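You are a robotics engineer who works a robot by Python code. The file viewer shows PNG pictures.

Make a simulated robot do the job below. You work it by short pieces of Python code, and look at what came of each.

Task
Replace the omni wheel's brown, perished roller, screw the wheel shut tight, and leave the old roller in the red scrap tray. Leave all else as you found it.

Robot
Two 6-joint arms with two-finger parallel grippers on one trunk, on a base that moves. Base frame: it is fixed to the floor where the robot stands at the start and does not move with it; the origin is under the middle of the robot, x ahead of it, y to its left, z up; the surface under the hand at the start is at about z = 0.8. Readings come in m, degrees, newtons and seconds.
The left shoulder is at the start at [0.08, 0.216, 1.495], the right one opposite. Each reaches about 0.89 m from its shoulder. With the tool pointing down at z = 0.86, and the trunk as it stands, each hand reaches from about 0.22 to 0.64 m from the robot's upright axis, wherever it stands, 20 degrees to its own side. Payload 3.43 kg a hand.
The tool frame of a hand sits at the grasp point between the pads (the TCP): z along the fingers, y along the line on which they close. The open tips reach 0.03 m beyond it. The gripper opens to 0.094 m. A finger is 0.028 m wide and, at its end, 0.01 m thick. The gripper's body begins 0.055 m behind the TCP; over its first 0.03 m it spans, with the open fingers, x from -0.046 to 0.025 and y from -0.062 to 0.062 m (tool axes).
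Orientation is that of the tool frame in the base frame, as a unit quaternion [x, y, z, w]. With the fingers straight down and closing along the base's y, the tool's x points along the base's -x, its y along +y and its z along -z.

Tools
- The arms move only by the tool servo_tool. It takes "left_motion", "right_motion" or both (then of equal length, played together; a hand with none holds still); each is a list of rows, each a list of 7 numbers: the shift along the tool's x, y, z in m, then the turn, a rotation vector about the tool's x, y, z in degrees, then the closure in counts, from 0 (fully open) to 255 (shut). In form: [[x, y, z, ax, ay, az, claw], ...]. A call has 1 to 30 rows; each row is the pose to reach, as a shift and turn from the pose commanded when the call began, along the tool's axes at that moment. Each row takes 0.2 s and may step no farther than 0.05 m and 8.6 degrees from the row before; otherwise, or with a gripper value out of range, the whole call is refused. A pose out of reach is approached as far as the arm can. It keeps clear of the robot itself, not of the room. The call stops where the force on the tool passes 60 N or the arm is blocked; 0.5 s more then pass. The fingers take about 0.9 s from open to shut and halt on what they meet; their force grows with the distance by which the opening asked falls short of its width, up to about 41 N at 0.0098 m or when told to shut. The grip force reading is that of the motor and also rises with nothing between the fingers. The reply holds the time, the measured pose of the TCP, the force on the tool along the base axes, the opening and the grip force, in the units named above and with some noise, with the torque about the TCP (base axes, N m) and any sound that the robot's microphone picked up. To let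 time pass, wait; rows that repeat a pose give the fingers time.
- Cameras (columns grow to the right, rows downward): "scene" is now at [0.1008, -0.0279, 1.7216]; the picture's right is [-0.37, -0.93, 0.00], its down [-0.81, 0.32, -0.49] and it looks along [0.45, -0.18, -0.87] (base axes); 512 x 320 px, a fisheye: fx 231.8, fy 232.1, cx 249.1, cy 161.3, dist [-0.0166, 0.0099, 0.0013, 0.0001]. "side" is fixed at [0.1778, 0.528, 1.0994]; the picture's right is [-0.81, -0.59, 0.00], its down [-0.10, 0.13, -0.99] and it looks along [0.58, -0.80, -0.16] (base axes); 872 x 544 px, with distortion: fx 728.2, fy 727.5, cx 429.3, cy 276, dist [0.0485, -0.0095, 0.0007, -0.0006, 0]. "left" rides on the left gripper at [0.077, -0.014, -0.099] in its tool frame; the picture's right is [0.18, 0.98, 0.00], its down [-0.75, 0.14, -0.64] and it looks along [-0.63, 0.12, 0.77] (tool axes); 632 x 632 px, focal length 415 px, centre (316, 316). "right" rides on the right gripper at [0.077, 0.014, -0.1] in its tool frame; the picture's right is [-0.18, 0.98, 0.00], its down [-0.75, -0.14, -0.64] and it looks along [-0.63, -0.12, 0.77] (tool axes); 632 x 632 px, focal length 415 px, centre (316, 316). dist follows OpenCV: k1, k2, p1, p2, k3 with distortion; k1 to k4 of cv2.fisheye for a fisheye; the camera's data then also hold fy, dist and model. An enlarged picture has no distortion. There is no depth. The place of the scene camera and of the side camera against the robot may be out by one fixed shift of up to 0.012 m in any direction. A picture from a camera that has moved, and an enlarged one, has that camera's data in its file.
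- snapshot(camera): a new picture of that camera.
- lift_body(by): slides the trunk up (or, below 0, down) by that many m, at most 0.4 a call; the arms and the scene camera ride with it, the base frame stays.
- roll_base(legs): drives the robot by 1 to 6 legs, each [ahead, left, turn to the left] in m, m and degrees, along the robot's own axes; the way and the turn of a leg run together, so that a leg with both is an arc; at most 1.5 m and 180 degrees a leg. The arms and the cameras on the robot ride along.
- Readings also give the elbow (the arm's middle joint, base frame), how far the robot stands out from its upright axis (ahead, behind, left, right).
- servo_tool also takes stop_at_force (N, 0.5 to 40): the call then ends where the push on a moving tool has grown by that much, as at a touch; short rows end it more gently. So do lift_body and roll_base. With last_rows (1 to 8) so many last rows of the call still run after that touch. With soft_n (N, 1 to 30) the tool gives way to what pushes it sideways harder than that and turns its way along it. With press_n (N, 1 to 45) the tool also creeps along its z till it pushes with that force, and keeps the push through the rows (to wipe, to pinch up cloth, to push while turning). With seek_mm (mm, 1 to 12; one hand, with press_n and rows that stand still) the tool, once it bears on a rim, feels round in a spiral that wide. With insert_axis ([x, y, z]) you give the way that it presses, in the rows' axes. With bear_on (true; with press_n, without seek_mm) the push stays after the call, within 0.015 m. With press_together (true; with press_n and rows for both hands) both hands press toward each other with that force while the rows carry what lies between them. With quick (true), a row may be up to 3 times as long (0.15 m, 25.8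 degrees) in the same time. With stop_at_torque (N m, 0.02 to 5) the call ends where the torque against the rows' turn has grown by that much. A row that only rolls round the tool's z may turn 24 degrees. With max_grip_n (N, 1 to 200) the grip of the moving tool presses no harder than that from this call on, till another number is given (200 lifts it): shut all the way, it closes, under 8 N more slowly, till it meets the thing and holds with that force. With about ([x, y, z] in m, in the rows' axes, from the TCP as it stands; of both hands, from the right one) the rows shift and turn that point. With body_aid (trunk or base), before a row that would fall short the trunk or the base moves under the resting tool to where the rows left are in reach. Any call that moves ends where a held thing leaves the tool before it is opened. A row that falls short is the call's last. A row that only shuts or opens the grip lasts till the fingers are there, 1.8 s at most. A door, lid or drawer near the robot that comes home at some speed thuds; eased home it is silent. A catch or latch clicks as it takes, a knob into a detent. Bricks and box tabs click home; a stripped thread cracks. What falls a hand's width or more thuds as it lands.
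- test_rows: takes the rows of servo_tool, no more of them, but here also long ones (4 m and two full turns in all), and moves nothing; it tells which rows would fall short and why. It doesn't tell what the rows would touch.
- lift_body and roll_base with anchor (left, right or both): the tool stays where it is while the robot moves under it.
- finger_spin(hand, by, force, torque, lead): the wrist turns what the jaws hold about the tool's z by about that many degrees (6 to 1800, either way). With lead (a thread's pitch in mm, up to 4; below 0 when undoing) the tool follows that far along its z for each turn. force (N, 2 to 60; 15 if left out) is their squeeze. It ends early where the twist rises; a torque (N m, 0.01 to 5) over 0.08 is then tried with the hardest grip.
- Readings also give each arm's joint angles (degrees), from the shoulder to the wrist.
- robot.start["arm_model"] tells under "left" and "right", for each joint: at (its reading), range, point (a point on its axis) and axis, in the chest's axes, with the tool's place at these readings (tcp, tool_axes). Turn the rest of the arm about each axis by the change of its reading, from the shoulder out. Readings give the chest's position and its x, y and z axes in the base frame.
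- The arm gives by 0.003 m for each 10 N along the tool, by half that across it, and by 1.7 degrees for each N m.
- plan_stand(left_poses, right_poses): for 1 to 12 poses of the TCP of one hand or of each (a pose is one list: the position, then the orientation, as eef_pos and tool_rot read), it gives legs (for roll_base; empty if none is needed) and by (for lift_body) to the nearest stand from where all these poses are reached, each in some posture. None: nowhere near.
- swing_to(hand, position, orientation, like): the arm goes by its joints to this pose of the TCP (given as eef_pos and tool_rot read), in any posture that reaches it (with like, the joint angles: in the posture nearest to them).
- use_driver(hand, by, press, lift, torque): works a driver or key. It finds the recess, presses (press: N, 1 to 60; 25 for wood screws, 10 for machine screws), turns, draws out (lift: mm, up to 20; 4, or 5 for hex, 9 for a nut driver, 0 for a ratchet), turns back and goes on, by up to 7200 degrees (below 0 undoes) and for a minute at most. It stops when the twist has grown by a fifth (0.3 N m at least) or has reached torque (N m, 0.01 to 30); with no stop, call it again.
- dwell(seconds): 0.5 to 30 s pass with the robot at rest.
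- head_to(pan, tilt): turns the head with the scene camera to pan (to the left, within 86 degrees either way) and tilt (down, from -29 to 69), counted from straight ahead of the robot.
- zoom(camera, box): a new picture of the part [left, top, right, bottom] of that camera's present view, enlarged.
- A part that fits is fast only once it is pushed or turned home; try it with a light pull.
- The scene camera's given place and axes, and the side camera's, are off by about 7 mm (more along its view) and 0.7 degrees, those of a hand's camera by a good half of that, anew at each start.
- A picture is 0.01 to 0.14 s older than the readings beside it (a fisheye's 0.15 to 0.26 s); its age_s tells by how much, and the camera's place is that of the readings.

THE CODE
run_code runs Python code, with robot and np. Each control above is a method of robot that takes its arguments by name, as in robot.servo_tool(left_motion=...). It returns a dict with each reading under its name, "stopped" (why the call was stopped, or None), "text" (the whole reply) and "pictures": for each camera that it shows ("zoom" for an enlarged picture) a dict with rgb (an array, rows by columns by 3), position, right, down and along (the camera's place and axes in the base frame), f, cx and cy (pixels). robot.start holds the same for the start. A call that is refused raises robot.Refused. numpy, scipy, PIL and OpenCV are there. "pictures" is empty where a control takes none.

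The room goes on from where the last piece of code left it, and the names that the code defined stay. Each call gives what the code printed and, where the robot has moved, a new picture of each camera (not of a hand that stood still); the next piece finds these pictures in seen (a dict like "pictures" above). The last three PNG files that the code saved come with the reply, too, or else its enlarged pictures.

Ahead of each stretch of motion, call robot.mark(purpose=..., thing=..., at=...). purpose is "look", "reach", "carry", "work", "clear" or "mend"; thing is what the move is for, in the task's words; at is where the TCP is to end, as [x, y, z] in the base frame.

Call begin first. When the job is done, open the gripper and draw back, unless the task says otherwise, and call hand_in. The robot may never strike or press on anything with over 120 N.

Request:
begin()

```text
The code runs in /workdir/runs/start0.
time: 0.0
left_eef_pos: [0.5942, 0.205, 1.0895]
left_tool_rot: [0.0, 1.0, 0.0, 0.0]
left_force: [-0.3, -1.0, 0.3]
left_torque: [0.04, 0.02, -0.01]
left_opening: 0.0942
left_grip_force: 0.1
left_joint angles: [-1.2, 29.4, 0.0, 85.1, 0.0, -114.5, 1.2]
left_elbow: [0.2889, 0.2116, 1.1962]
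right_eef_pos: [0.479, -0.3007, 0.9619]
right_tool_rot: [0.0, 1.0, 0.001, 0.001]
right_force: [0.6, 0.3, 0.6]
right_torque: [0.04, -0.01, 0.01]
right_opening: 0.094
right_grip_force: 0.0
right_joint angles: [12.0, 8.4, 0.0, 92.8, 0.0, -101.1, -12.0]
right_elbow: [0.1674, -0.2336, 1.1407]
trunk travel left (down, up): [-0.826, 0.014]
robot x, y, heading: [-0.0009, -0.0004, -0.1]
stands out: [0.641, 0.332, 0.304, 0.362]
chest position: [0.0003, -0.0002, 1.4933]
chest axes: [[1.0, 0.0, -0.0003], [0.0, 1.0, 0.0], [0.0003, 0.0, 1.0]]
head pan, tilt: [-21.6, 60.7]
at 0 s; pictures: scene, right, left, side
```

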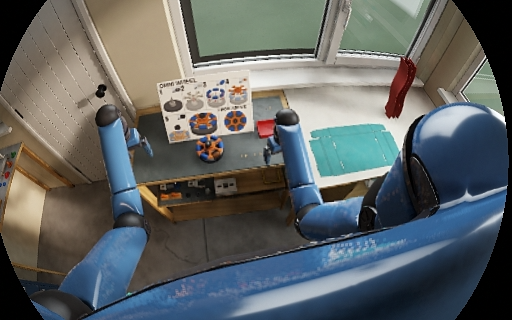

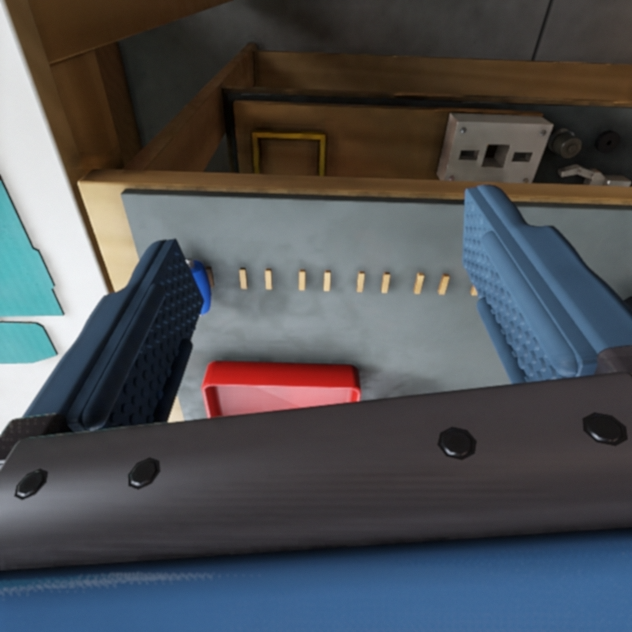

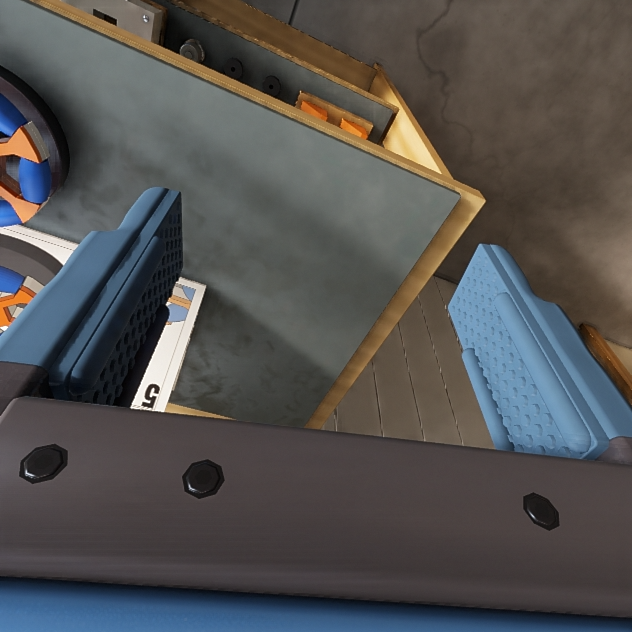

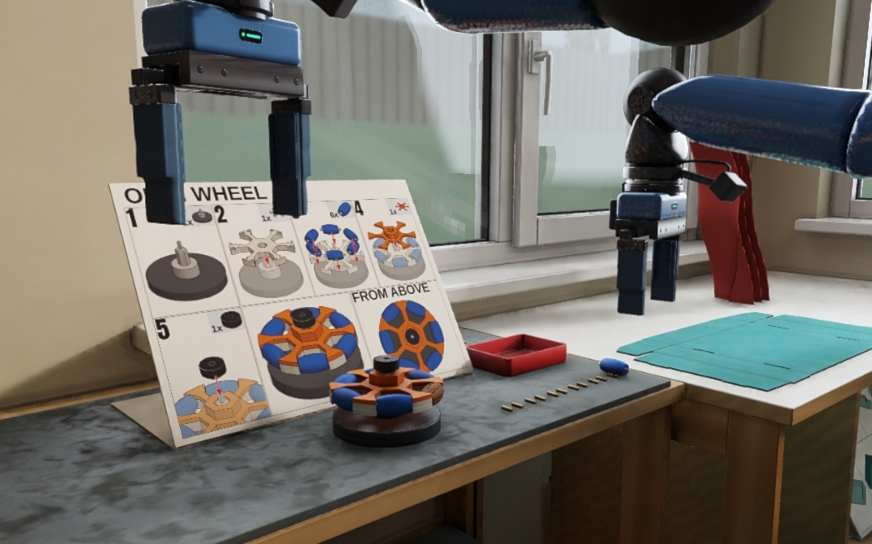

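```python
from PIL import Image
import json
print(robot.start.keys())
def save(p,name):
    Image.fromarray(np.asarray(p['rgb']).astype(np.uint8)).save(name)
z1=robot.zoom(camera='side',box=[100,170,480,460])['pictures']['zoom']; save(z1,'a.png')
z2=robot.zoom(camera='side',box=[315,340,465,455])['pictures']['zoom']; save(z2,'b.png')
z3=robot.zoom(camera='scene',box=[175,120,245,180])['pictures']['zoom']; save(z3,'c.png')
for z in (z1,z2,z3):
    print({k:(v if k!='rgb' else v.shape) for k,v in z.items()})
for c,z in robot.start['pictures'].items():
    print(c,{k:(v if k!='rgb' else v.shape) for k,v in z.items()})
print(robot.start['arm_model'])
```

```text
dict_keys(['stopped', 'text', 'time', 'left_eef_pos', 'left_tool_rot', 'left_force', 'left_torque', 'left_opening', 'left_grip_force', 'left_joint angles', 'left_elbow', 'right_eef_pos', 'right_tool_rot', 'right_force', 'right_torque', 'right_opening', 'right_grip_force', 'right_joint angles', 'right_elbow', 'trunk travel left (down, up)', 'robot x, y, heading', 'stands out', 'chest position', 'chest axes', 'head pan, tilt', 'pictures', 'arm_model'])
{'position': array([0.1778, 0.528 , 1.0994]), 'right': array([-0.8065, -0.5913,  0.    ]), 'down': array([-0.0953,  0.13  , -0.9869]), 'along': array([ 0.5835, -0.7959, -0.1611]), 'f': 1370.8, 'cx': 694.9, 'cy': 199.5, 'age_s': 0.05, 'rgb': (545, 872, 3)}
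{'position': array([0.1778, 0.528 , 1.0994]), 'right': array([-0.8065, -0.5913,  0.    ]), 'down': array([-0.0953,  0.13  , -0.9869]), 'along': array([ 0.5835, -0.7959, -0.1611]), 'f': 3462.0, 'cx': 622.2, 'cy': -303.9, 'age_s': 0.05, 'rgb': (545, 872, 3)}
{'position': array([ 0.1008, -0.0279,  1.7216]), 'right': array([-3.684e-01, -9.297e-01,  1.000e-04]), 'down': array([-0.8112,  0.3214, -0.4885]), 'along': array([ 0.4541, -0.18  , -0.8726]), 'f': 1611.5, 'cx': 540.0, 'cy': 339.0, 'age_s': 0.216, 'rgb': (512, 512, 3)}
scene {'position': array([ 0.1008, -0.0279,  1.7216]), 'right': array([-3.684e-01, -9.297e-01,  1.000e-04]), 'down': array([-0.8112,  0.3214, -0.4885]), 'along': array([ 0.4541, -0.18  , -0.8726]), 'f': 231.8, 'cx': 249.1, 'cy': 161.3, 'fy': 232.1, 'dist': array([-0.0166,  0.0099,  0.0013,  0.0001]), 'model': 'fisheye', 'age_s': 0.216, 'rgb': (320, 512, 3)}
right {'position': array([ 0.4015, -0.2868,  1.0621]), 'right': array([ 1.851e-01,  9.827e-01, -6.000e-04]), 'down': array([ 0.7546, -0.1417,  0.6407]), 'along': array([ 0.6296, -0.1191, -0.7678]), 'f': 415.0, 'cx': 316.0, 'cy': 316.0, 'age_s': 0.023, 'rgb': (632, 632, 3)}
left {'position': array([0.5176, 0.1888, 1.1886]), 'right': array([-1.852e-01,  9.827e-01,  6.000e-04]), 'down': array([0.7541, 0.1417, 0.6412]), 'along': array([ 0.6301,  0.1193, -0.7673]), 'f': 415.0, 'cx': 316.0, 'cy': 316.0, 'age_s': 0.032, 'rgb': (632, 632, 3)}
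side {'position': array([0.1778, 0.528 , 1.0994]), 'right': array([-0.8065, -0.5913,  0.    ]), 'down': array([-0.0953,  0.13  , -0.9869]), 'along': array([ 0.5835, -0.7959, -0.1611]), 'f': 728.2, 'cx': 429.3, 'cy': 276.0, 'fy': 727.5, 'dist': array([ 0.0485, -0.0095,  0.0007, -0.0006,  0.    ]), 'model': 'radial', 'age_s': 0.05, 'rgb': (544, 872, 3)}
{'left': {'at': [-1.17, 29.35, 0.0, 85.1, 0.0, -114.45, 1.17], 'range': [[-107.0, 107.0], [-66.0, 124.0], [0.0, 0.0], [2.0, 147.0], [-164.0, 164.0], [-115.0, 115.0], [-172.0, 172.0]], 'point': [[0.0796, 0.2157, 0.1021], [0.0796, 0.2157, 0.0002], [0.1329, 0.2146, -0.0945], [0.2896, 0.2114, -0.2975], [0.3974, 0.2091, -0.2891], [0.5939, 0.2051, -0.1996], [0.5939, 0.2051, -0.2696]], 'axis': [[-0.0003, 0.0, 1.0], [-0.0205, -0.9998, 0.0], [0.0, 0.0, 0.0], [-0.0205, -0.9998, 0.0], [-0.91, 0.0187, -0.4142], [-0.0205, -0.9998, 0.0], [-0.0003, 0.0, 1.0]], 'slides': [False, False, False, False, False, False, False], 'tcp': [0.5939, 0.2051, -0.4046], 'tool_axes': [[-1.0, 0.0, -0.0003], [0.0, 1.0, 0.0], [0.0003, 0.0, -1.0]]}, 'right': {'at': [11.99, 8.36, 0.0, 92.79, -0.01, -101.14, -11.99], 'range': [[-107.0, 107.0], [-66.0, 124.0], [0.0, 0.0], [2.0, 147.0], [-164.0, 164.0], [-115.0, 115.0], [-172.0, 172.0]], 'point': [[0.0796, -0.2156, 0.1021], [0.0796, -0.2156, 0.0002], [0.0951, -0.2189, -0.1073], [0.1671, -0.2342, -0.353], [0.2716, -0.2563, -0.3696], [0.4788, -0.3004, -0.3278], [0.4788, -0.3004, -0.3978]], 'axis': [[0.0003, 0.0, -1.0], [-0.2077, -0.9782, 0.0], [0.0, 0.0, 0.0], [-0.2077, -0.9782, 0.0], [0.9597, -0.2038, 0.1935], [-0.2077, -0.9782, 0.0001], [0.0002, -0.0001, -1.0]], 'slides': [False, False, False, False, False, False, False], 'tcp': [0.4789, -0.3004, -0.5328], 'tool_axes': [[-1.0, 0.0, -0.0002], [0.0, 1.0, -0.0001], [0.0002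, -0.0001, -1.0]]}}
at 0 s; pictures: a.png, b.png, c.png
```

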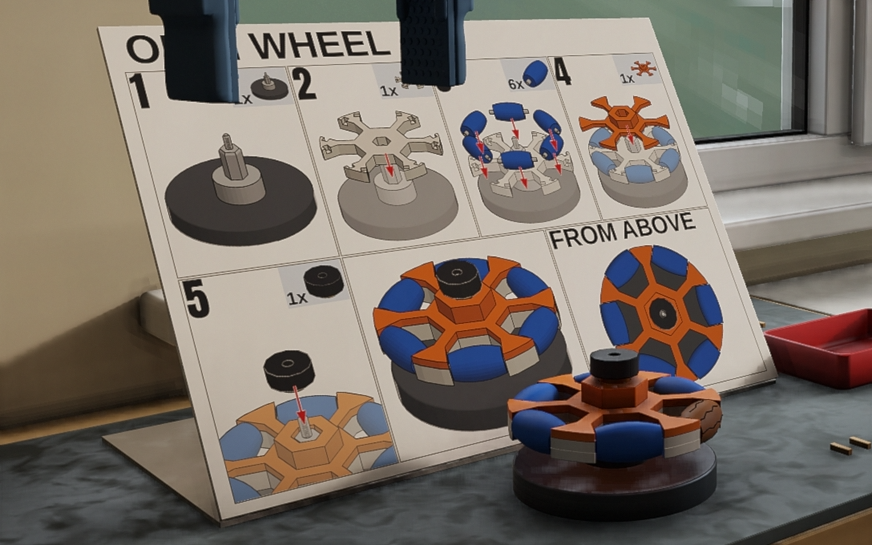

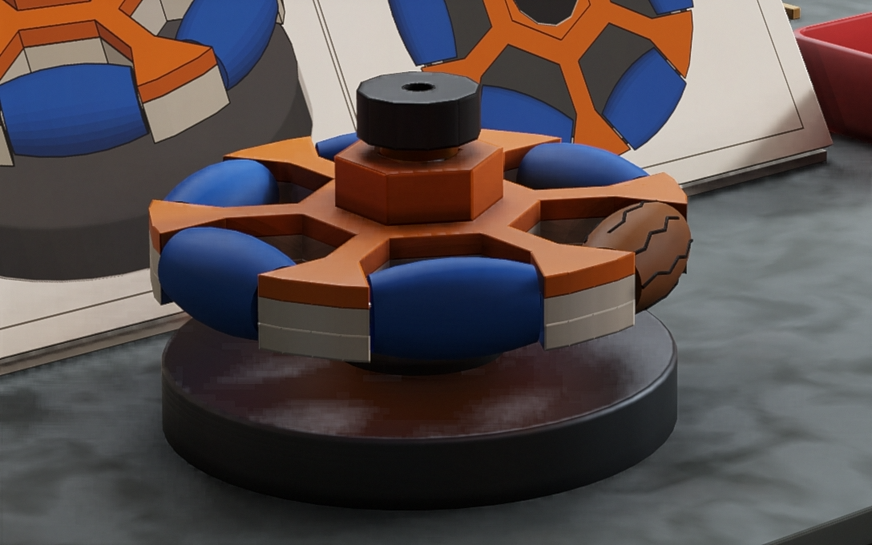

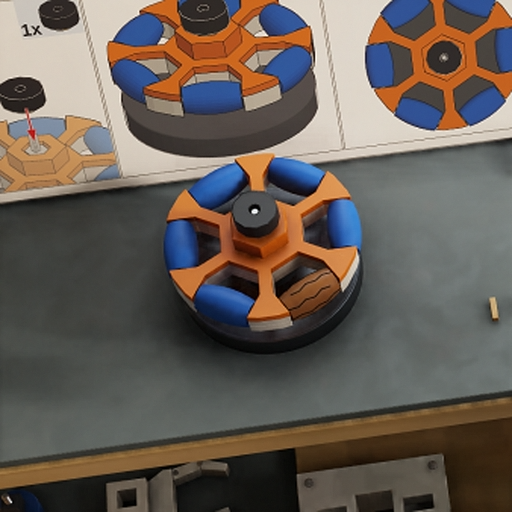

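```python
za=robot.zoom(camera='side',box=[130,195,300,305])['pictures']['zoom']; save(za,'a.png')
zb=robot.zoom(camera='side',box=[290,190,440,295])['pictures']['zoom']; save(zb,'b.png')
zc=robot.zoom(camera='side',box=[490,330,650,430])['pictures']['zoom']; save(zc,'c.png')
```

```text
at 0 s; pictures: a.png, b.png, c.png
```

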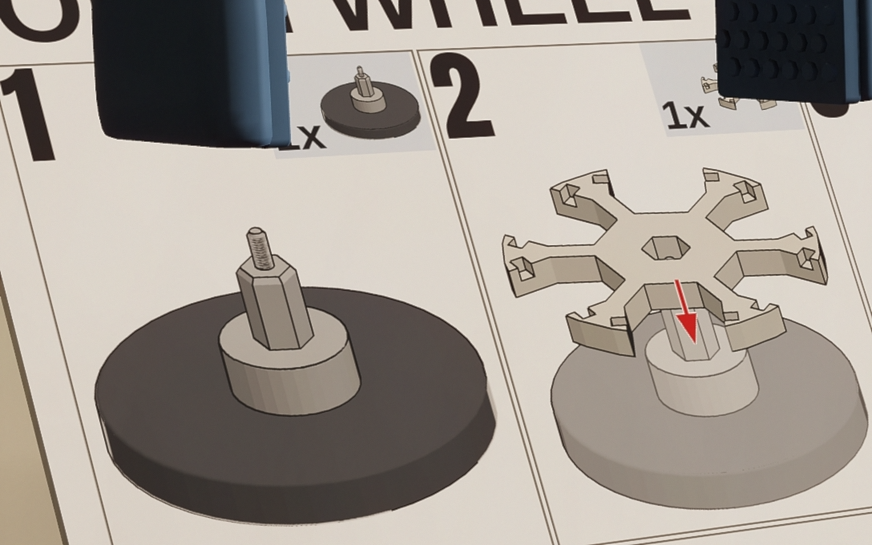

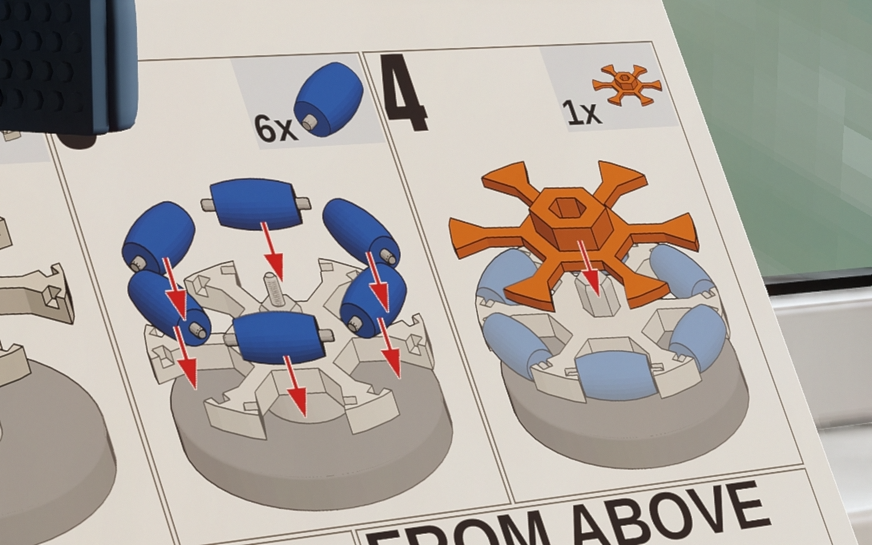

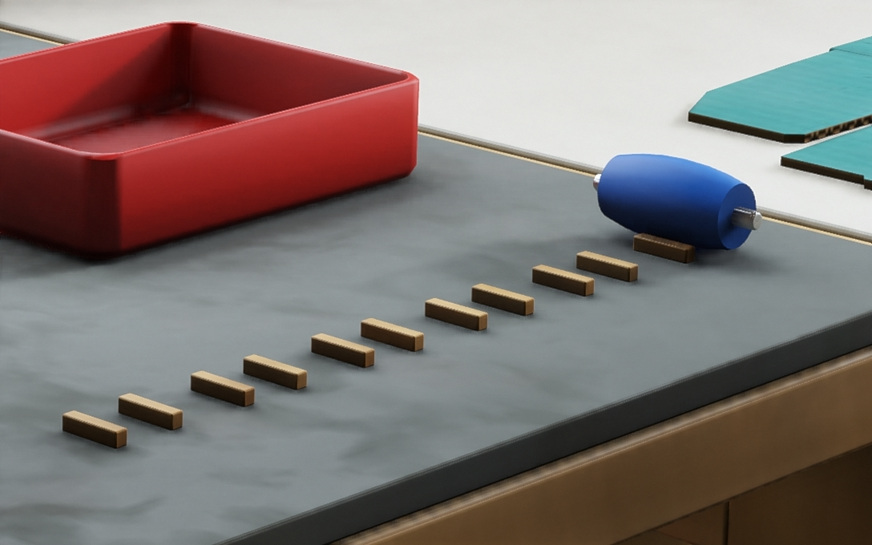

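```python
zd=robot.zoom(camera='scene',box=[150,65,260,145])['pictures']['zoom']; save(zd,'a.png')
ze=robot.zoom(camera='scene',box=[215,100,300,185])['pictures']['zoom']; save(ze,'b.png')
zf=robot.zoom(camera='right',box=[150,220,330,400])['pictures']['zoom']; save(zf,'c.png')
```

```text
at 0 s; pictures: a.png, b.png, c.png
```

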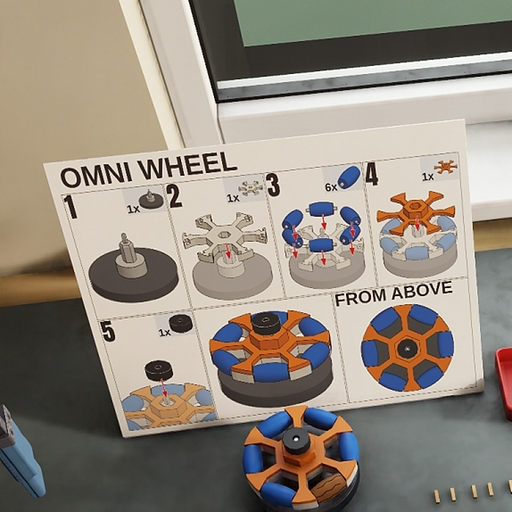

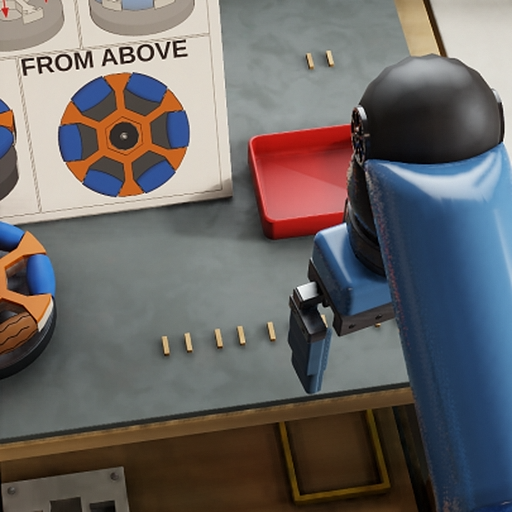

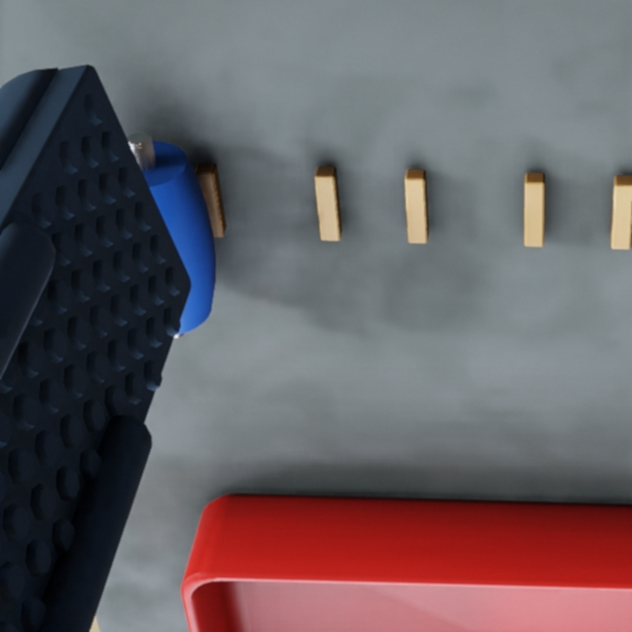

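```python
import cv2
from scipy.spatial.transform import Rotation as Rot
np.set_printoptions(precision=4,suppress=True)
def ray(p,u,v):
    if 'dist' in p and p.get('model')=='fisheye':
        K=np.array([[p['f'],0,p['cx']],[0,p['fy'],p['cy']],[0,0,1.]])
        x,y=cv2.fisheye.undistortPoints(np.array([[[u,v]]],float),K,np.array(p['dist'],float))[0,0]
    elif 'dist' in p:
        K=np.array([[p['f'],0,p['cx']],[0,p['fy'],p['cy']],[0,0,1.]])
        x,y=cv2.undistortPoints(np.array([[[u,v]]],float),K,np.array(p['dist'],float))[0,0]
    else:
        x,y=(u-p['cx'])/p['f'],(v-p['cy'])/p['f']
    d=np.array(p['along'])+x*np.array(p['right'])+y*np.array(p['down'])
    return np.array(p['position']),d/np.linalg.norm(d)
def onz(p,u,v,z):
    o,d=ray(p,u,v); return o+d*(z-o[2])/d[2]
def tri(*obs):
    A=np.zeros((3,3));b=np.zeros(3);R=[]
    for p,u,v in obs:
        o,d=ray(p,u,v);M=np.eye(3)-np.outer(d,d);A+=M;b+=M@o;R.append((o,M))
    X=np.linalg.solve(A,b)
    return X,[round(float(np.linalg.norm(M@(X-o))),4) for o,M in R]
def proj(p,X):
    X=np.asarray(X)-np.array(p['position'])
    z=X@np.array(p['along'])
    return np.stack([p['cx']+p['f']*(X@np.array(p['right']))/z,p['cy']+p['f']*(X@np.array(p['down']))/z],-1)
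print('nut top',tri((z2,419,87),(z3,255,210)))
# sticks
print('stick1',tri((zc,95,421),(ze,166,344)))
print('stick2',tri((zc,150,403),(ze,189,340)))
print('stick5',tri((zc,343,343),(ze,271,329)))
S0=robot.start['pictures']
print('stick11 (second from roller)',tri((zc,607,259),(zf,328,208)))
print('stick',tri((zc,563,273),(zf,416,210)))
print('stick',tri((zc,503,292),(zf,535,214)))
print('tray corner',tri((zc,105,158),(ze,272,222)))
print('brown',tri((z2,650,225),(z3,311,293)))
zg=robot.zoom(camera='left',box=[0,50,200,250])['pictures']['zoom']; save(zg,'a.png')
zh=robot.zoom(camera='side',box=[580,340,650,390])['pictures']['zoom']; save(zh,'b.png')
zi=robot.zoom(camera='scene',box=[190,130,230,170])['pictures']['zoom']; save(zi,'c.png')
```

```text
nut top (array([ 0.6826, -0.0719,  0.8824]), [0.0058, 0.0058])
stick1 (array([ 0.6031, -0.1995,  0.8065]), [0.0069, 0.0069])
stick2 (array([ 0.5998, -0.2176,  0.8063]), [0.007, 0.007])
stick5 (array([ 0.5849, -0.2817,  0.8061]), [0.0074, 0.0074])
stick11 (second from roller) (array([ 0.557 , -0.3724,  0.8091]), [0.0062, 0.0062])
stick (array([ 0.5606, -0.3544,  0.8095]), [0.0062, 0.0062])
stick (array([ 0.5654, -0.3301,  0.8103]), [0.0064, 0.0064])
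tray corner (array([ 0.6673, -0.3157,  0.8287]), [0.0058, 0.0058])
brown (array([ 0.6282, -0.0877,  0.8554]), [0.0063, 0.0063])
at 0 s; pictures: a.png, b.png, c.png
```

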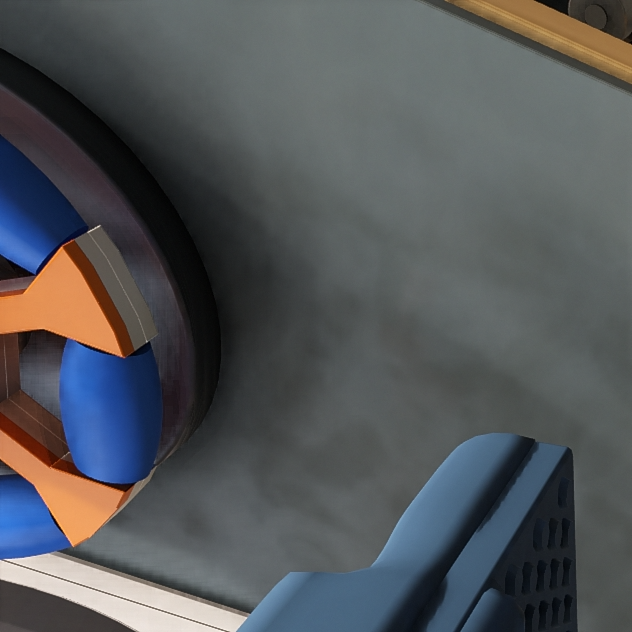

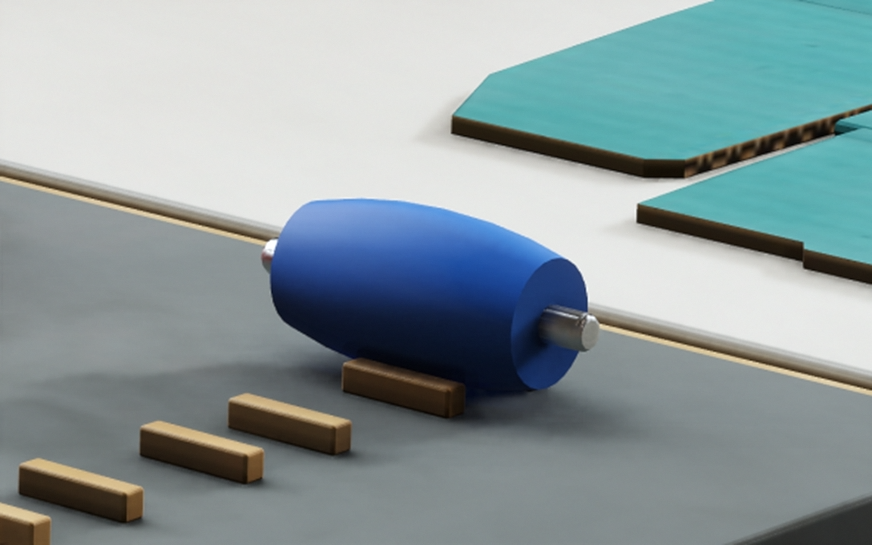

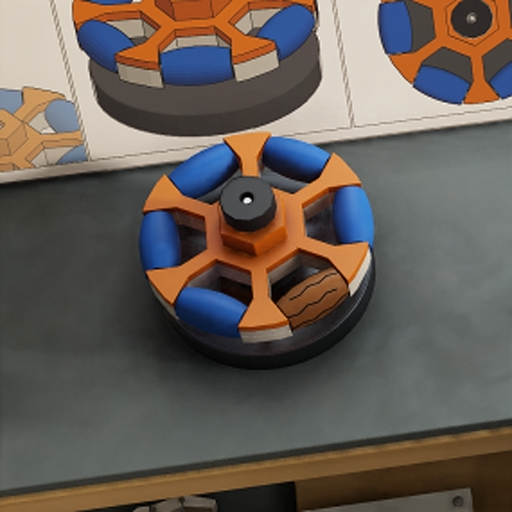

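```python
sc=S0['scene']; sd=S0['side']
zj=robot.zoom(camera='scene',box=[120,80,320,240])['pictures']['zoom']; save(zj,'a.png')
print('sheet TL',tri((z1,98,27),(zd,43,163)))
print('sheet TR',tri((z1,650,18),(zd,464,120)))
print('sheet BL',tri((z1,220,520),(zd,123,435)))
print('sheet BR',tri((z1,776,378),(zd,483,390)))
print('mat front edge',onz(zi,0,488,0.803),onz(zi,511,420,0.803))
print('mat front edge by right cam',onz(S0['right'],124,193,0.803),onz(S0['right'],460,203,0.803))
print('mat front edge by left cam',onz(S0['left'],460,194,0.803),onz(S0['left'],70,15,0.803))
def quat_down(yaw):
    # tool pointing down; yaw=0 => x along -X, y along +Y
    return (Rot.from_euler('z',yaw,degrees=True)*Rot.from_quat([0,1,0,0])).as_quat()
def P(x,y,z,yaw): return [x,y,z]+list(quat_down(yaw))
L=[P(0.68,-0.075,0.9,-12),P(0.68,-0.075,0.99,-12),P(0.68,0.08,0.835,-12)]
R=[P(0.63,-0.09,0.865,-72),P(0.55,-0.41,0.835,-12),P(0.70,-0.38,0.86,-12)]
print(robot.plan_stand(left_poses=L,right_poses=R))
```

```text
sheet TL (array([0.9575, 0.0751, 1.072 ]), [0.0046, 0.0046])
sheet TR (array([ 0.862 , -0.3349,  1.0701]), [0.007, 0.007])
sheet BL (array([0.8147, 0.1084, 0.8073]), [0.0055, 0.0055])
sheet BR (array([ 0.7193, -0.3022,  0.8063]), [0.0073, 0.0073])
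mat front edge [0.6162 0.1014 0.803 ] [ 0.5543 -0.1646  0.803 ]
mat front edge by right cam [ 0.4882 -0.4307  0.803 ] [ 0.5358 -0.2152  0.803 ]
mat front edge by left cam [0.6565 0.3577 0.803 ] [0.5779 0.0118 0.803 ]
{'stopped': None, 'text': 'legs: [[0.3, 0.0, 0.0]]\nby: 0.0', 'legs': [[0.3, 0.0, 0.0]], 'by': 0.0, 'pictures': {}}
at 0 s; pictures: scene, side, a.png
```

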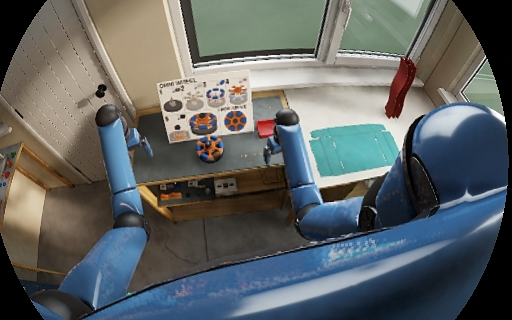

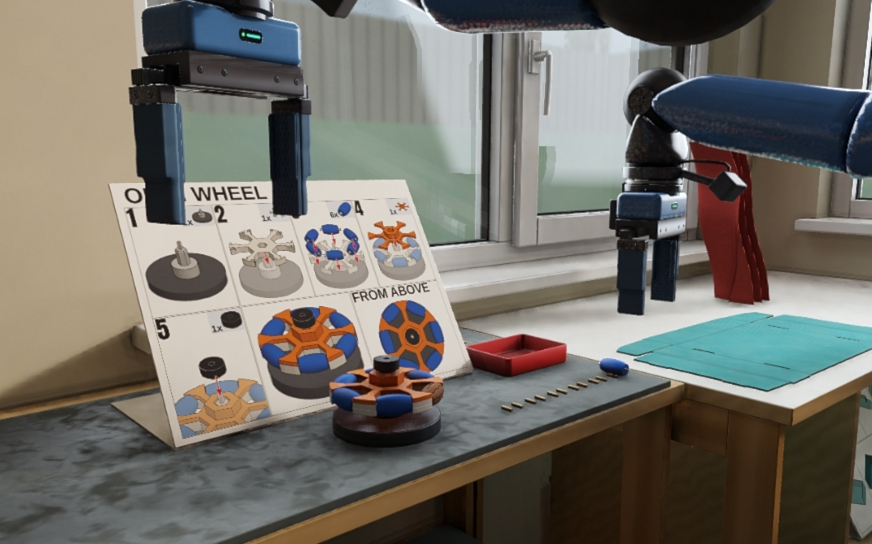

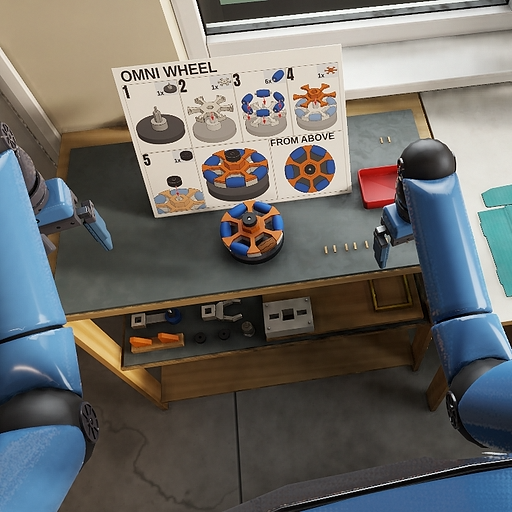

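```python
from scipy.optimize import least_squares
AM=robot.start['arm_model']
def fk(hand,q):
    m=AM[hand]; T=np.eye(4); pts=[]
    for i in range(7):
        a=np.array(m['axis'][i]); p=np.array(m['point'][i])
        pts.append(T[:3,:3]@p+T[:3,3])
        if np.linalg.norm(a)<0.5: continue
        Rm=Rot.from_rotvec(a/np.linalg.norm(a)*np.radians(q[i]-m['at'][i])).as_matrix()
        Ti=np.eye(4);Ti[:3,:3]=Rm;Ti[:3,3]=p-Rm@p;T=T@Ti
    return T[:3,:3]@np.array(m['tcp'])+T[:3,3], T[:3,:3]@np.array(m['tool_axes']).T, pts
def ik(hand,pos,yaw,base=(0,0,0),cz=1.4933):
    Rb=Rot.from_euler('z',base[2],degrees=True).as_matrix()
    pc=Rb.T@(np.array(pos)-[base[0],base[1],cz]); Rc=Rb.T@Rot.from_quat(quat_down(yaw)).as_matrix()
    idx=[0,1,3,4,5,6]
    def f(x):
        q=np.zeros(7);q[idx]=x;p,Rm,_=fk(hand,q)
        return np.r_[(p-pc)*10,Rot.from_matrix(Rc.T@Rm).as_rotvec()]
    r=least_squares(f,np.array(AM[hand]['at'])[idx])
    return np.round(r.x,0),round(float(np.linalg.norm(r.fun)),3)
print('white table corner',onz(sd,795,410,0.80),onz(sd,672,378,0.80),onz(sd,871,385,0.80))
print('white table leg foot',onz(zj,432,410,0.0),'bench legs',onz(zj,165,408,0),onz(zj,415,370,0))
for base,cz in [((0.2,0,-13),1.4933),((0.2,0.02,-13),1.44),((0.2,0.04,-13),1.42),((0.22,0.03,-13),1.4933),((0.2,0.0,0),1.44)]:
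    print(base,cz)
    for h,pos,yaw in [('left',(0.68,-0.075,0.9),-13),('left',(0.68,-0.075,1.0),-13),('left',(0.68,0.08,0.835),-13),('left',(0.66,0.15,0.95),-13),('right',(0.63,-0.09,0.865),-72),('right',(0.63,-0.09,0.865),108),('right',(0.55,-0.41,0.835),-13),('right',(0.55,-0.41,0.95),-13),('right',(0.70,-0.38,0.86),-13)]:
        print('  ',h,pos,yaw,ik(h,pos,yaw,base,cz))
```

```text
white table corner [ 0.3238 -0.4092  0.8   ] [ 0.4816 -0.4485  0.8   ] [ 0.2638 -0.5763  0.8   ]
white table leg foot [ 0.3603 -0.4535  0.    ] bench legs [0.6895 0.3598 0.    ] [ 0.5023 -0.46    0.    ]
(0.2, 0, -13) 1.4933
   left (0.68, -0.075, 0.9) -13 (array([-24.,  15.,  74.,   0., -88.,  24.]), 0.0)
   left (0.68, -0.075, 1.0) -13 (array([ -24.,   15.,   91.,    0., -106.,   24.]), 0.0)
   left (0.68, 0.08, 0.835) -13 (array([ -5.,   5.,  75.,   0., -79.,   5.]), 0.0)
   left (0.66, 0.15, 0.95) -13 (array([   6.,   -3.,  104.,   -0., -101.,   -6.]), 0.0)
   right (0.63, -0.09, 0.865) -72 (array([-32.,  12.,  70.,   0., -83.,  91.]), 0.0)
   right (0.63, -0.09, 0.865) 108 (array([-32.,  12.,  70.,   0., -83., -89.]), 0.0)
   right (0.55, -0.41, 0.835) -13 (array([ 17.,   4.,  75.,  -0., -79., -17.]), 0.0)
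   right (0.55, -0.41, 0.95) -13 (array([  17.,    2.,   99.,   -0., -101.,  -17.]), 0.0)
   right (0.7, -0.38, 0.86) -13 (array([  5.,  27.,  46.,  -0., -74.,  -5.]), 0.0)
(0.2, 0.02, -13) 1.44
   left (0.68, -0.075, 0.9) -13 (array([-26.,  16.,  81.,   0., -97.,  26.]), 0.0)
   left (0.68, -0.075, 1.0) -13 (array([ -26.,   19.,   96.,    0., -114.,   26.]), 0.0)
   left (0.68, 0.08, 0.835) -13 (array([ -7.,   4.,  86.,   0., -89.,   7.]), 0.0)
   left (0.66, 0.15, 0.95) -13 (array([   2.,   -1.,  112.,   -0., -111.,   -2.]), 0.0)
   right (0.63, -0.09, 0.865) -72 (array([-29.,  10.,  83.,   0., -93.,  88.]), 0.0)
   right (0.63, -0.09, 0.865) 108 (array([-29.,  10.,  83.,   0., -93., -92.]), 0.0)
   right (0.55, -0.41, 0.835) -13 (array([ 19.,   4.,  85.,  -0., -89., -19.]), 0.0)
   right (0.55, -0.41, 0.95) -13 (array([  19.,    5.,  105.,   -0., -110.,  -19.]), 0.0)
   right (0.7, -0.38, 0.86) -13 (array([  7.,  25.,  60.,  -0., -85.,  -7.]), 0.0)
(0.2, 0.04, -13) 1.42
   left (0.68, -0.075, 0.9) -13 (array([ -28.,   18.,   81.,    0., -100.,   28.]), 0.0)
   left (0.68, -0.075, 1.0) -13 (array([ -28.,   22.,   95.,    0., -116.,   28.]), 0.0)
   left (0.68, 0.08, 0.835) -13 (array([-10.,   5.,  88.,   0., -93.,  10.]), 0.0)
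   left (0.66, 0.15, 0.95) -13 (array([  -1.,    0.,  114.,    0., -114.,    1.]), 0.0)
   right (0.63, -0.09, 0.865) -72 (array([-27.,   9.,  88.,   0., -97.,  86.]), 0.0)
   right (0.63, -0.09, 0.865) 108 (array([-27.,   9.,  88.,   0., -97., -94.]), 0.0)
   right (0.55, -0.41, 0.835) -13 (array([ 22.,   5.,  87.,  -0., -93., -22.]), 0.0)
   right (0.55, -0.41, 0.95) -13 (array([  22.,    7.,  106.,   -0., -113.,  -22.]), 0.0)
   right (0.7, -0.38, 0.86) -13 (array([  9.,  26.,  62.,  -0., -88.,  -9.]), 0.0)
(0.22, 0.03, -13) 1.4933
   left (0.68, -0.075, 0.9) -13 (array([-29.,  15.,  73.,   0., -88.,  29.]), 0.0)
   left (0.68, -0.075, 1.0) -13 (array([ -29.,   15.,   91.,    0., -106.,   29.]), 0.0)
   left (0.68, 0.08, 0.835) -13 (array([-10.,   3.,  76.,   0., -80.,  10.]), 0.0)
   left (0.66, 0.15, 0.95) -13 (array([   0.,   -5.,  107.,   -0., -101.,   -0.]), 0.0)
   right (0.63, -0.09, 0.865) -72 (array([-29.,   7.,  77.,   0., -84.,  88.]), 0.0)
   right (0.63, -0.09, 0.865) 108 (array([-29.,   7.,  77.,   0., -84., -92.]), 0.0)
   right (0.55, -0.41, 0.835) -13 (array([ 22.,   4.,  75.,  -0., -79., -22.]), 0.0)
   right (0.55, -0.41, 0.95) -13 (array([  22.,    2.,   99.,   -0., -101.,  -22.]), 0.0)
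   right (0.7, -0.38, 0.86) -13 (array([  9.,  25.,  50.,  -0., -75.,  -9.]), 0.0)
(0.2, 0.0, 0) 1.44
   left (0.68, -0.075, 0.9) -13 (array([-36.,  23.,  71.,   0., -94.,  23.]), 0.0)
   left (0.68, -0.075, 1.0) -13 (array([ -36.,   25.,   86.,    0., -111.,   23.]), 0.0)
   left (0.68, 0.08, 0.835) -13 (array([-19.,  11.,  76.,   0., -87.,   6.]), 0.0)
   left (0.66, 0.15, 0.95) -13 (array([ -10.,    6.,  104.,    0., -110.,   -3.]), 0.0)
   right (0.63, -0.09, 0.865) -72 (array([-20.,   2.,  92.,   0., -95.,  92.]), 0.0)
   right (0.63, -0.09, 0.865) 108 (array([-20.,   2.,  92.,   0., -95., -88.]), 0.0)
   right (0.55, -0.41, 0.835) -13 (array([ 36.,  -3.,  94.,  -0., -90., -23.]), 0.0)
   right (0.55, -0.41, 0.95) -13 (array([  36.,   -2.,  113.,   -0., -111.,  -23.]), 0.0)
   right (0.7, -0.38, 0.86) -13 (array([ 21.,  16.,  74.,  -0., -90.,  -8.]), 0.0)
at 0 s; pictures: none, as the robot has not moved
```

```python
robot.mark(purpose='reach',thing="omni wheel",at=[0.81,0.075,1.09])
r=robot.roll_base(legs=[[0.19,0.015,-13]])
print(r['text'])
last=r
```

```text
time: 2.3
left_eef_pos: [0.817, 0.0611, 1.0886]
left_tool_rot: [0.112, 0.994, 0.0, -0.002]
left_force: [-0.6, 0.4, 0.1]
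left_torque: [0.07, -0.03, 0.0]
left_opening: 0.0942
left_grip_force: 0.0
left_joint angles: [-1.2, 29.4, 0.0, 85.0, 0.0, -114.5, 1.2]
left_elbow: [0.5204, 0.1352, 1.195]
right_eef_pos: [0.5928, -0.4065, 0.9597]
right_tool_rot: [0.112, 0.994, 0.0, 0.0]
right_force: [-0.2, -0.1, -0.1]
right_torque: [0.02, 0.02, 0.03]
right_opening: 0.094
right_grip_force: 0.0
right_joint angles: [12.0, 8.4, 0.0, 92.8, 0.0, -101.2, -12.0]
right_elbow: [0.3015, -0.2743, 1.1412]
trunk travel left (down, up): [-0.826, 0.014]
robot x, y, heading: [0.1888, -0.0106, -13.0]
stands out: [0.643, 0.386, 0.334, 0.362]
chest position: [0.194, -0.0075, 1.4931]
chest axes: [[0.9753, -0.2211, -0.0019], [0.2211, 0.9753, 0.0001], [0.0018, -0.0005, 1.0]]
head pan, tilt: [-21.6, 60.8]
at 2 s; pictures: scene, right, left, side
```

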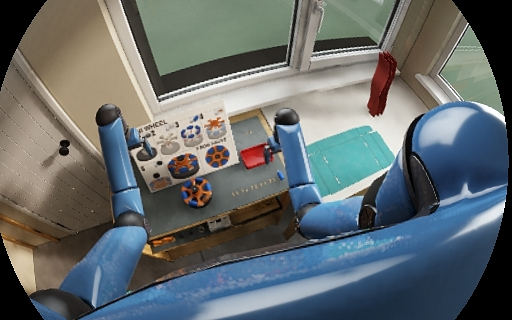

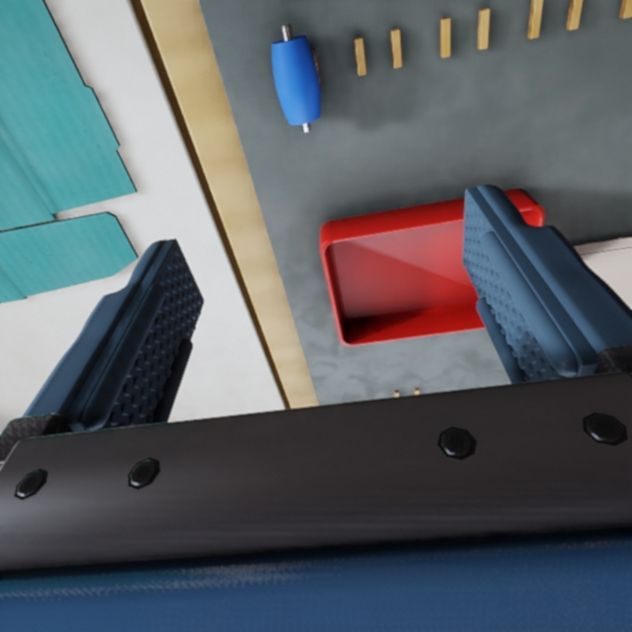

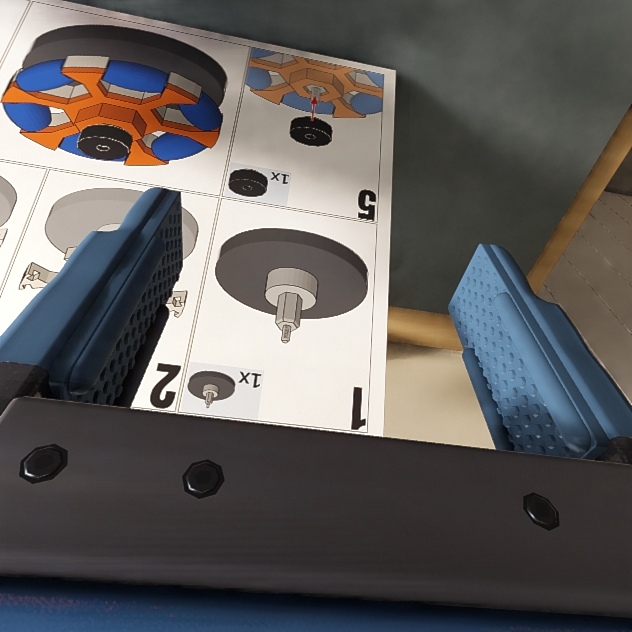

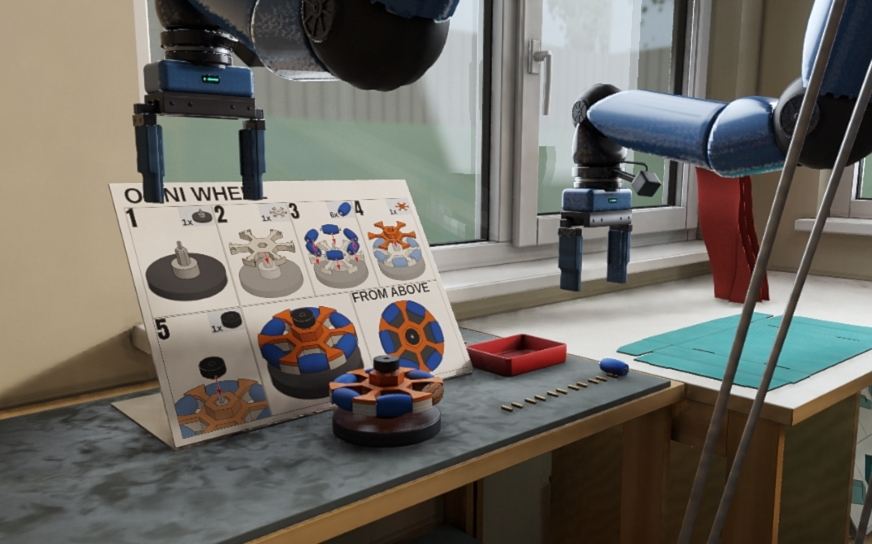

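```python
S1=dict(seen); R1=last
def zoom(cam,box,name=None):
    p=robot.zoom(camera=cam,box=box)['pictures']['zoom']
    if name: save(p,name)
    return p
def pose(r,h): return np.array(r[h+'_eef_pos']),Rot.from_quat(r[h+'_tool_rot']).as_matrix()
from PIL import ImageDraw
def overlay(p,pts,name,lines=None,col=(255,0,255)):
    im=Image.fromarray(np.asarray(p['rgb']).astype(np.uint8));d=ImageDraw.Draw(im)
    for X in pts:
        u,v=proj(p,X); d.line([u-4,v,u+4,v],fill=col); d.line([u,v-4,u,v+4],fill=col)
    for L in lines or []:
        uv=proj(p,np.array(L)); d.line([tuple(x) for x in uv],fill=(0,255,0))
    im.save(name)
def tips(r,h,op=None):
    p,Rm=pose(r,h); op=op or r[h+'_opening']
    return [p+Rm@np.array([sx*0.014,sy*(op/2+t),0.03]) for sx in(1,-1) for sy in (1,-1) for t in (0,0.01)]
l1=zoom('left',[90,170,250,330]); overlay(l1,tips(R1,'left'),'a.png')
l2=zoom('left',[420,220,580,380]); overlay(l2,tips(R1,'left'),'b.png')
s1=zoom('side',[540,205,660,300]); overlay(s1,tips(R1,'right'),'c.png')
print(proj(S1['left'],np.array(tips(R1,'left'))))
```

```text
[[462.5634 238.1256]
 [489.0998 242.749 ]
 [189.5011 190.5507]
 [157.8122 185.0296]
 [433.5807 300.0553]
 [457.4815 303.7342]
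 [190.0511 262.57  ]
 [162.0711 258.2631]]
at 2 s; pictures: a.png, b.png, c.png
```

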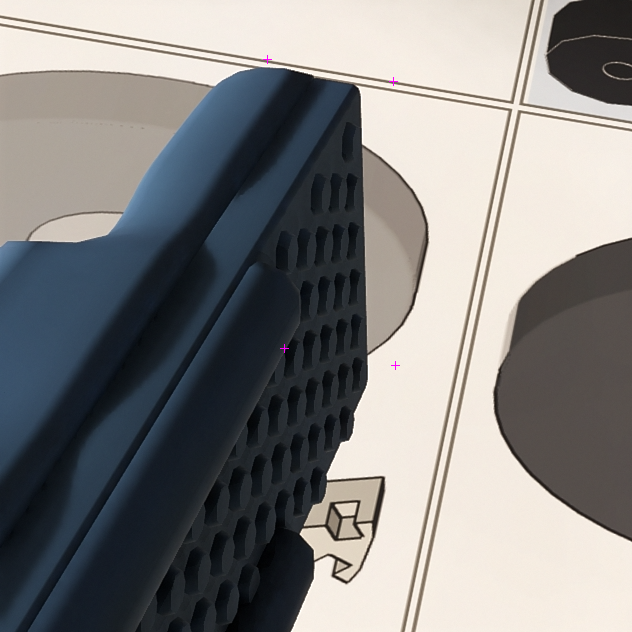

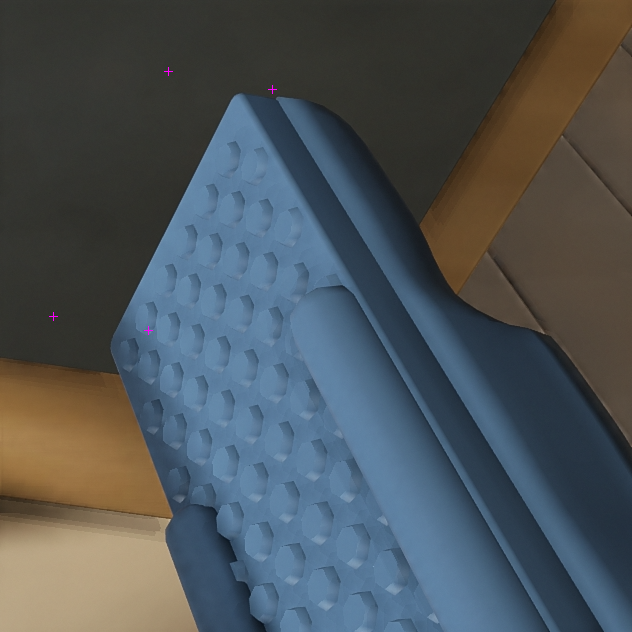

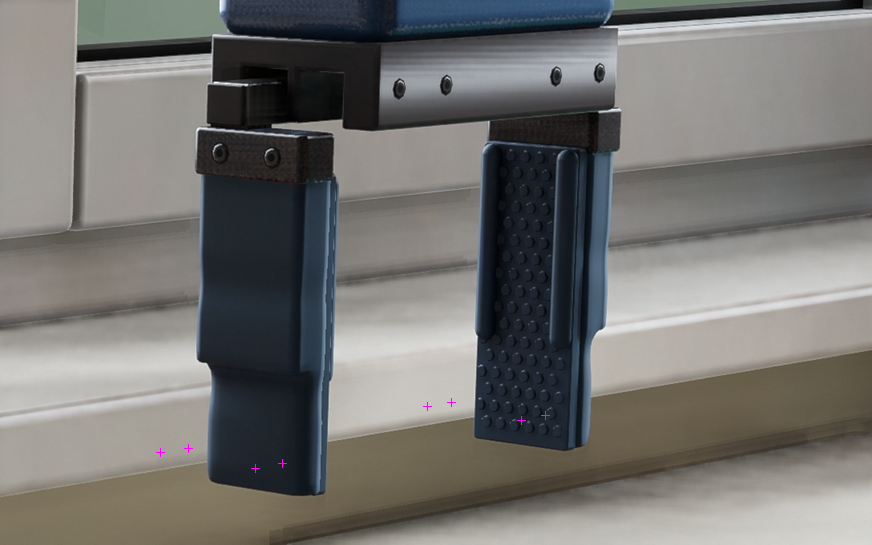

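```python
r1=zoom('right',[100,215,260,375],'a.png')
r2=zoom('right',[430,165,590,325],'b.png')
w1=zoom('scene',[172,168,222,218],'c.png')
s2=zoom('side',[120,130,280,230])
```

```text
at 2 s; pictures: a.png, b.png, c.png
```

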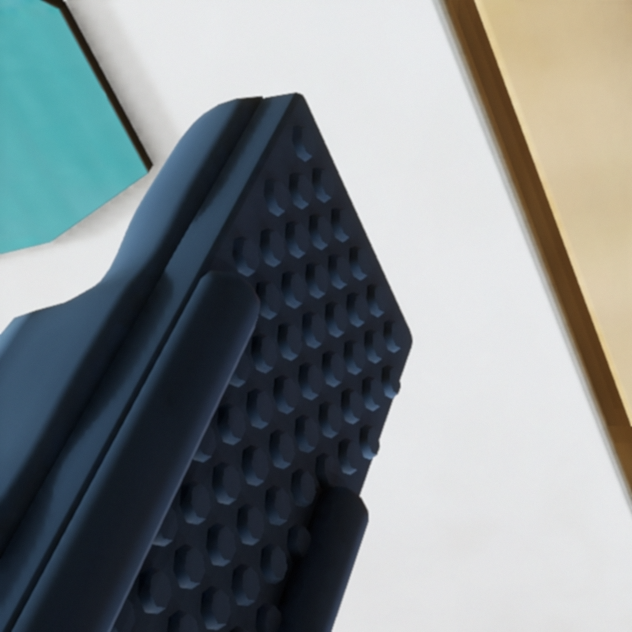

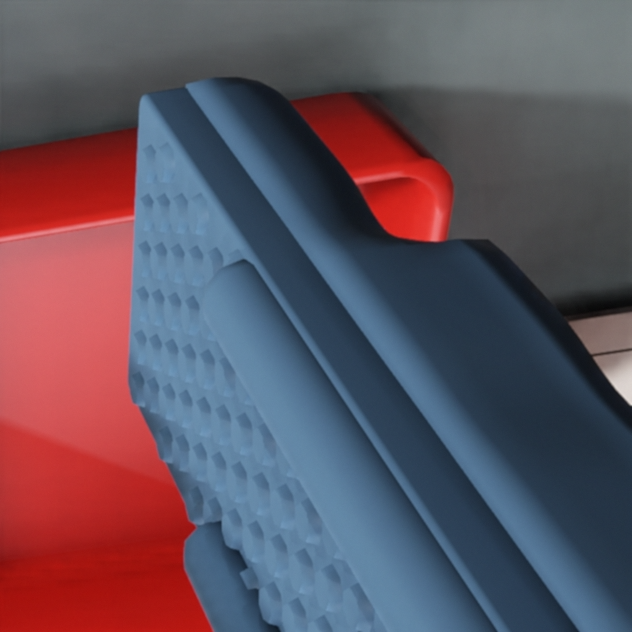

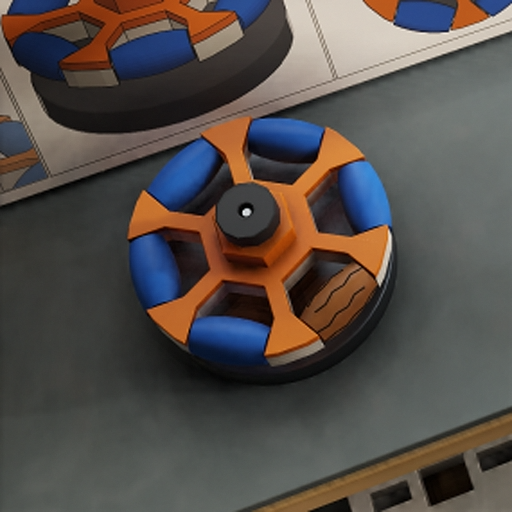

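```python
cs=[(202,132),(252,117),(327,127),(366,158),(388,225),(378,276),(320,339),(264,355),(187,340),(146,309),(129,238),(143,191)]
X=np.array([onz(w1,u,v,0.857) for u,v in cs]); c=X.mean(0)
print(c); 
ang=np.degrees(np.arctan2(*(X-c)[:,1::-1].T)); print(ang, np.linalg.norm((X-c)[:,:2],axis=1))
print('nut',tri((z2,419,87),(w1,246,211)))
print('brown',onz(w1,340,302,0.857)-c)
save(s2,'a.png')
```

```text
[ 0.6892 -0.0729  0.857 ]
[  -1.5204  -24.8108  -60.7772  -85.6474 -121.0845 -145.0415  178.6611
  154.3744  118.6658   94.1086   58.4904   35.7322] [0.0629 0.0619 0.0621 0.0621 0.0622 0.0635 0.0639 0.062  0.0606 0.0624
 0.0622 0.0626]
nut (array([ 0.6857, -0.0753,  0.8802]), [0.0056, 0.0056])
brown [-0.0532 -0.0151  0.    ]
at 2 s; pictures: a.png
```

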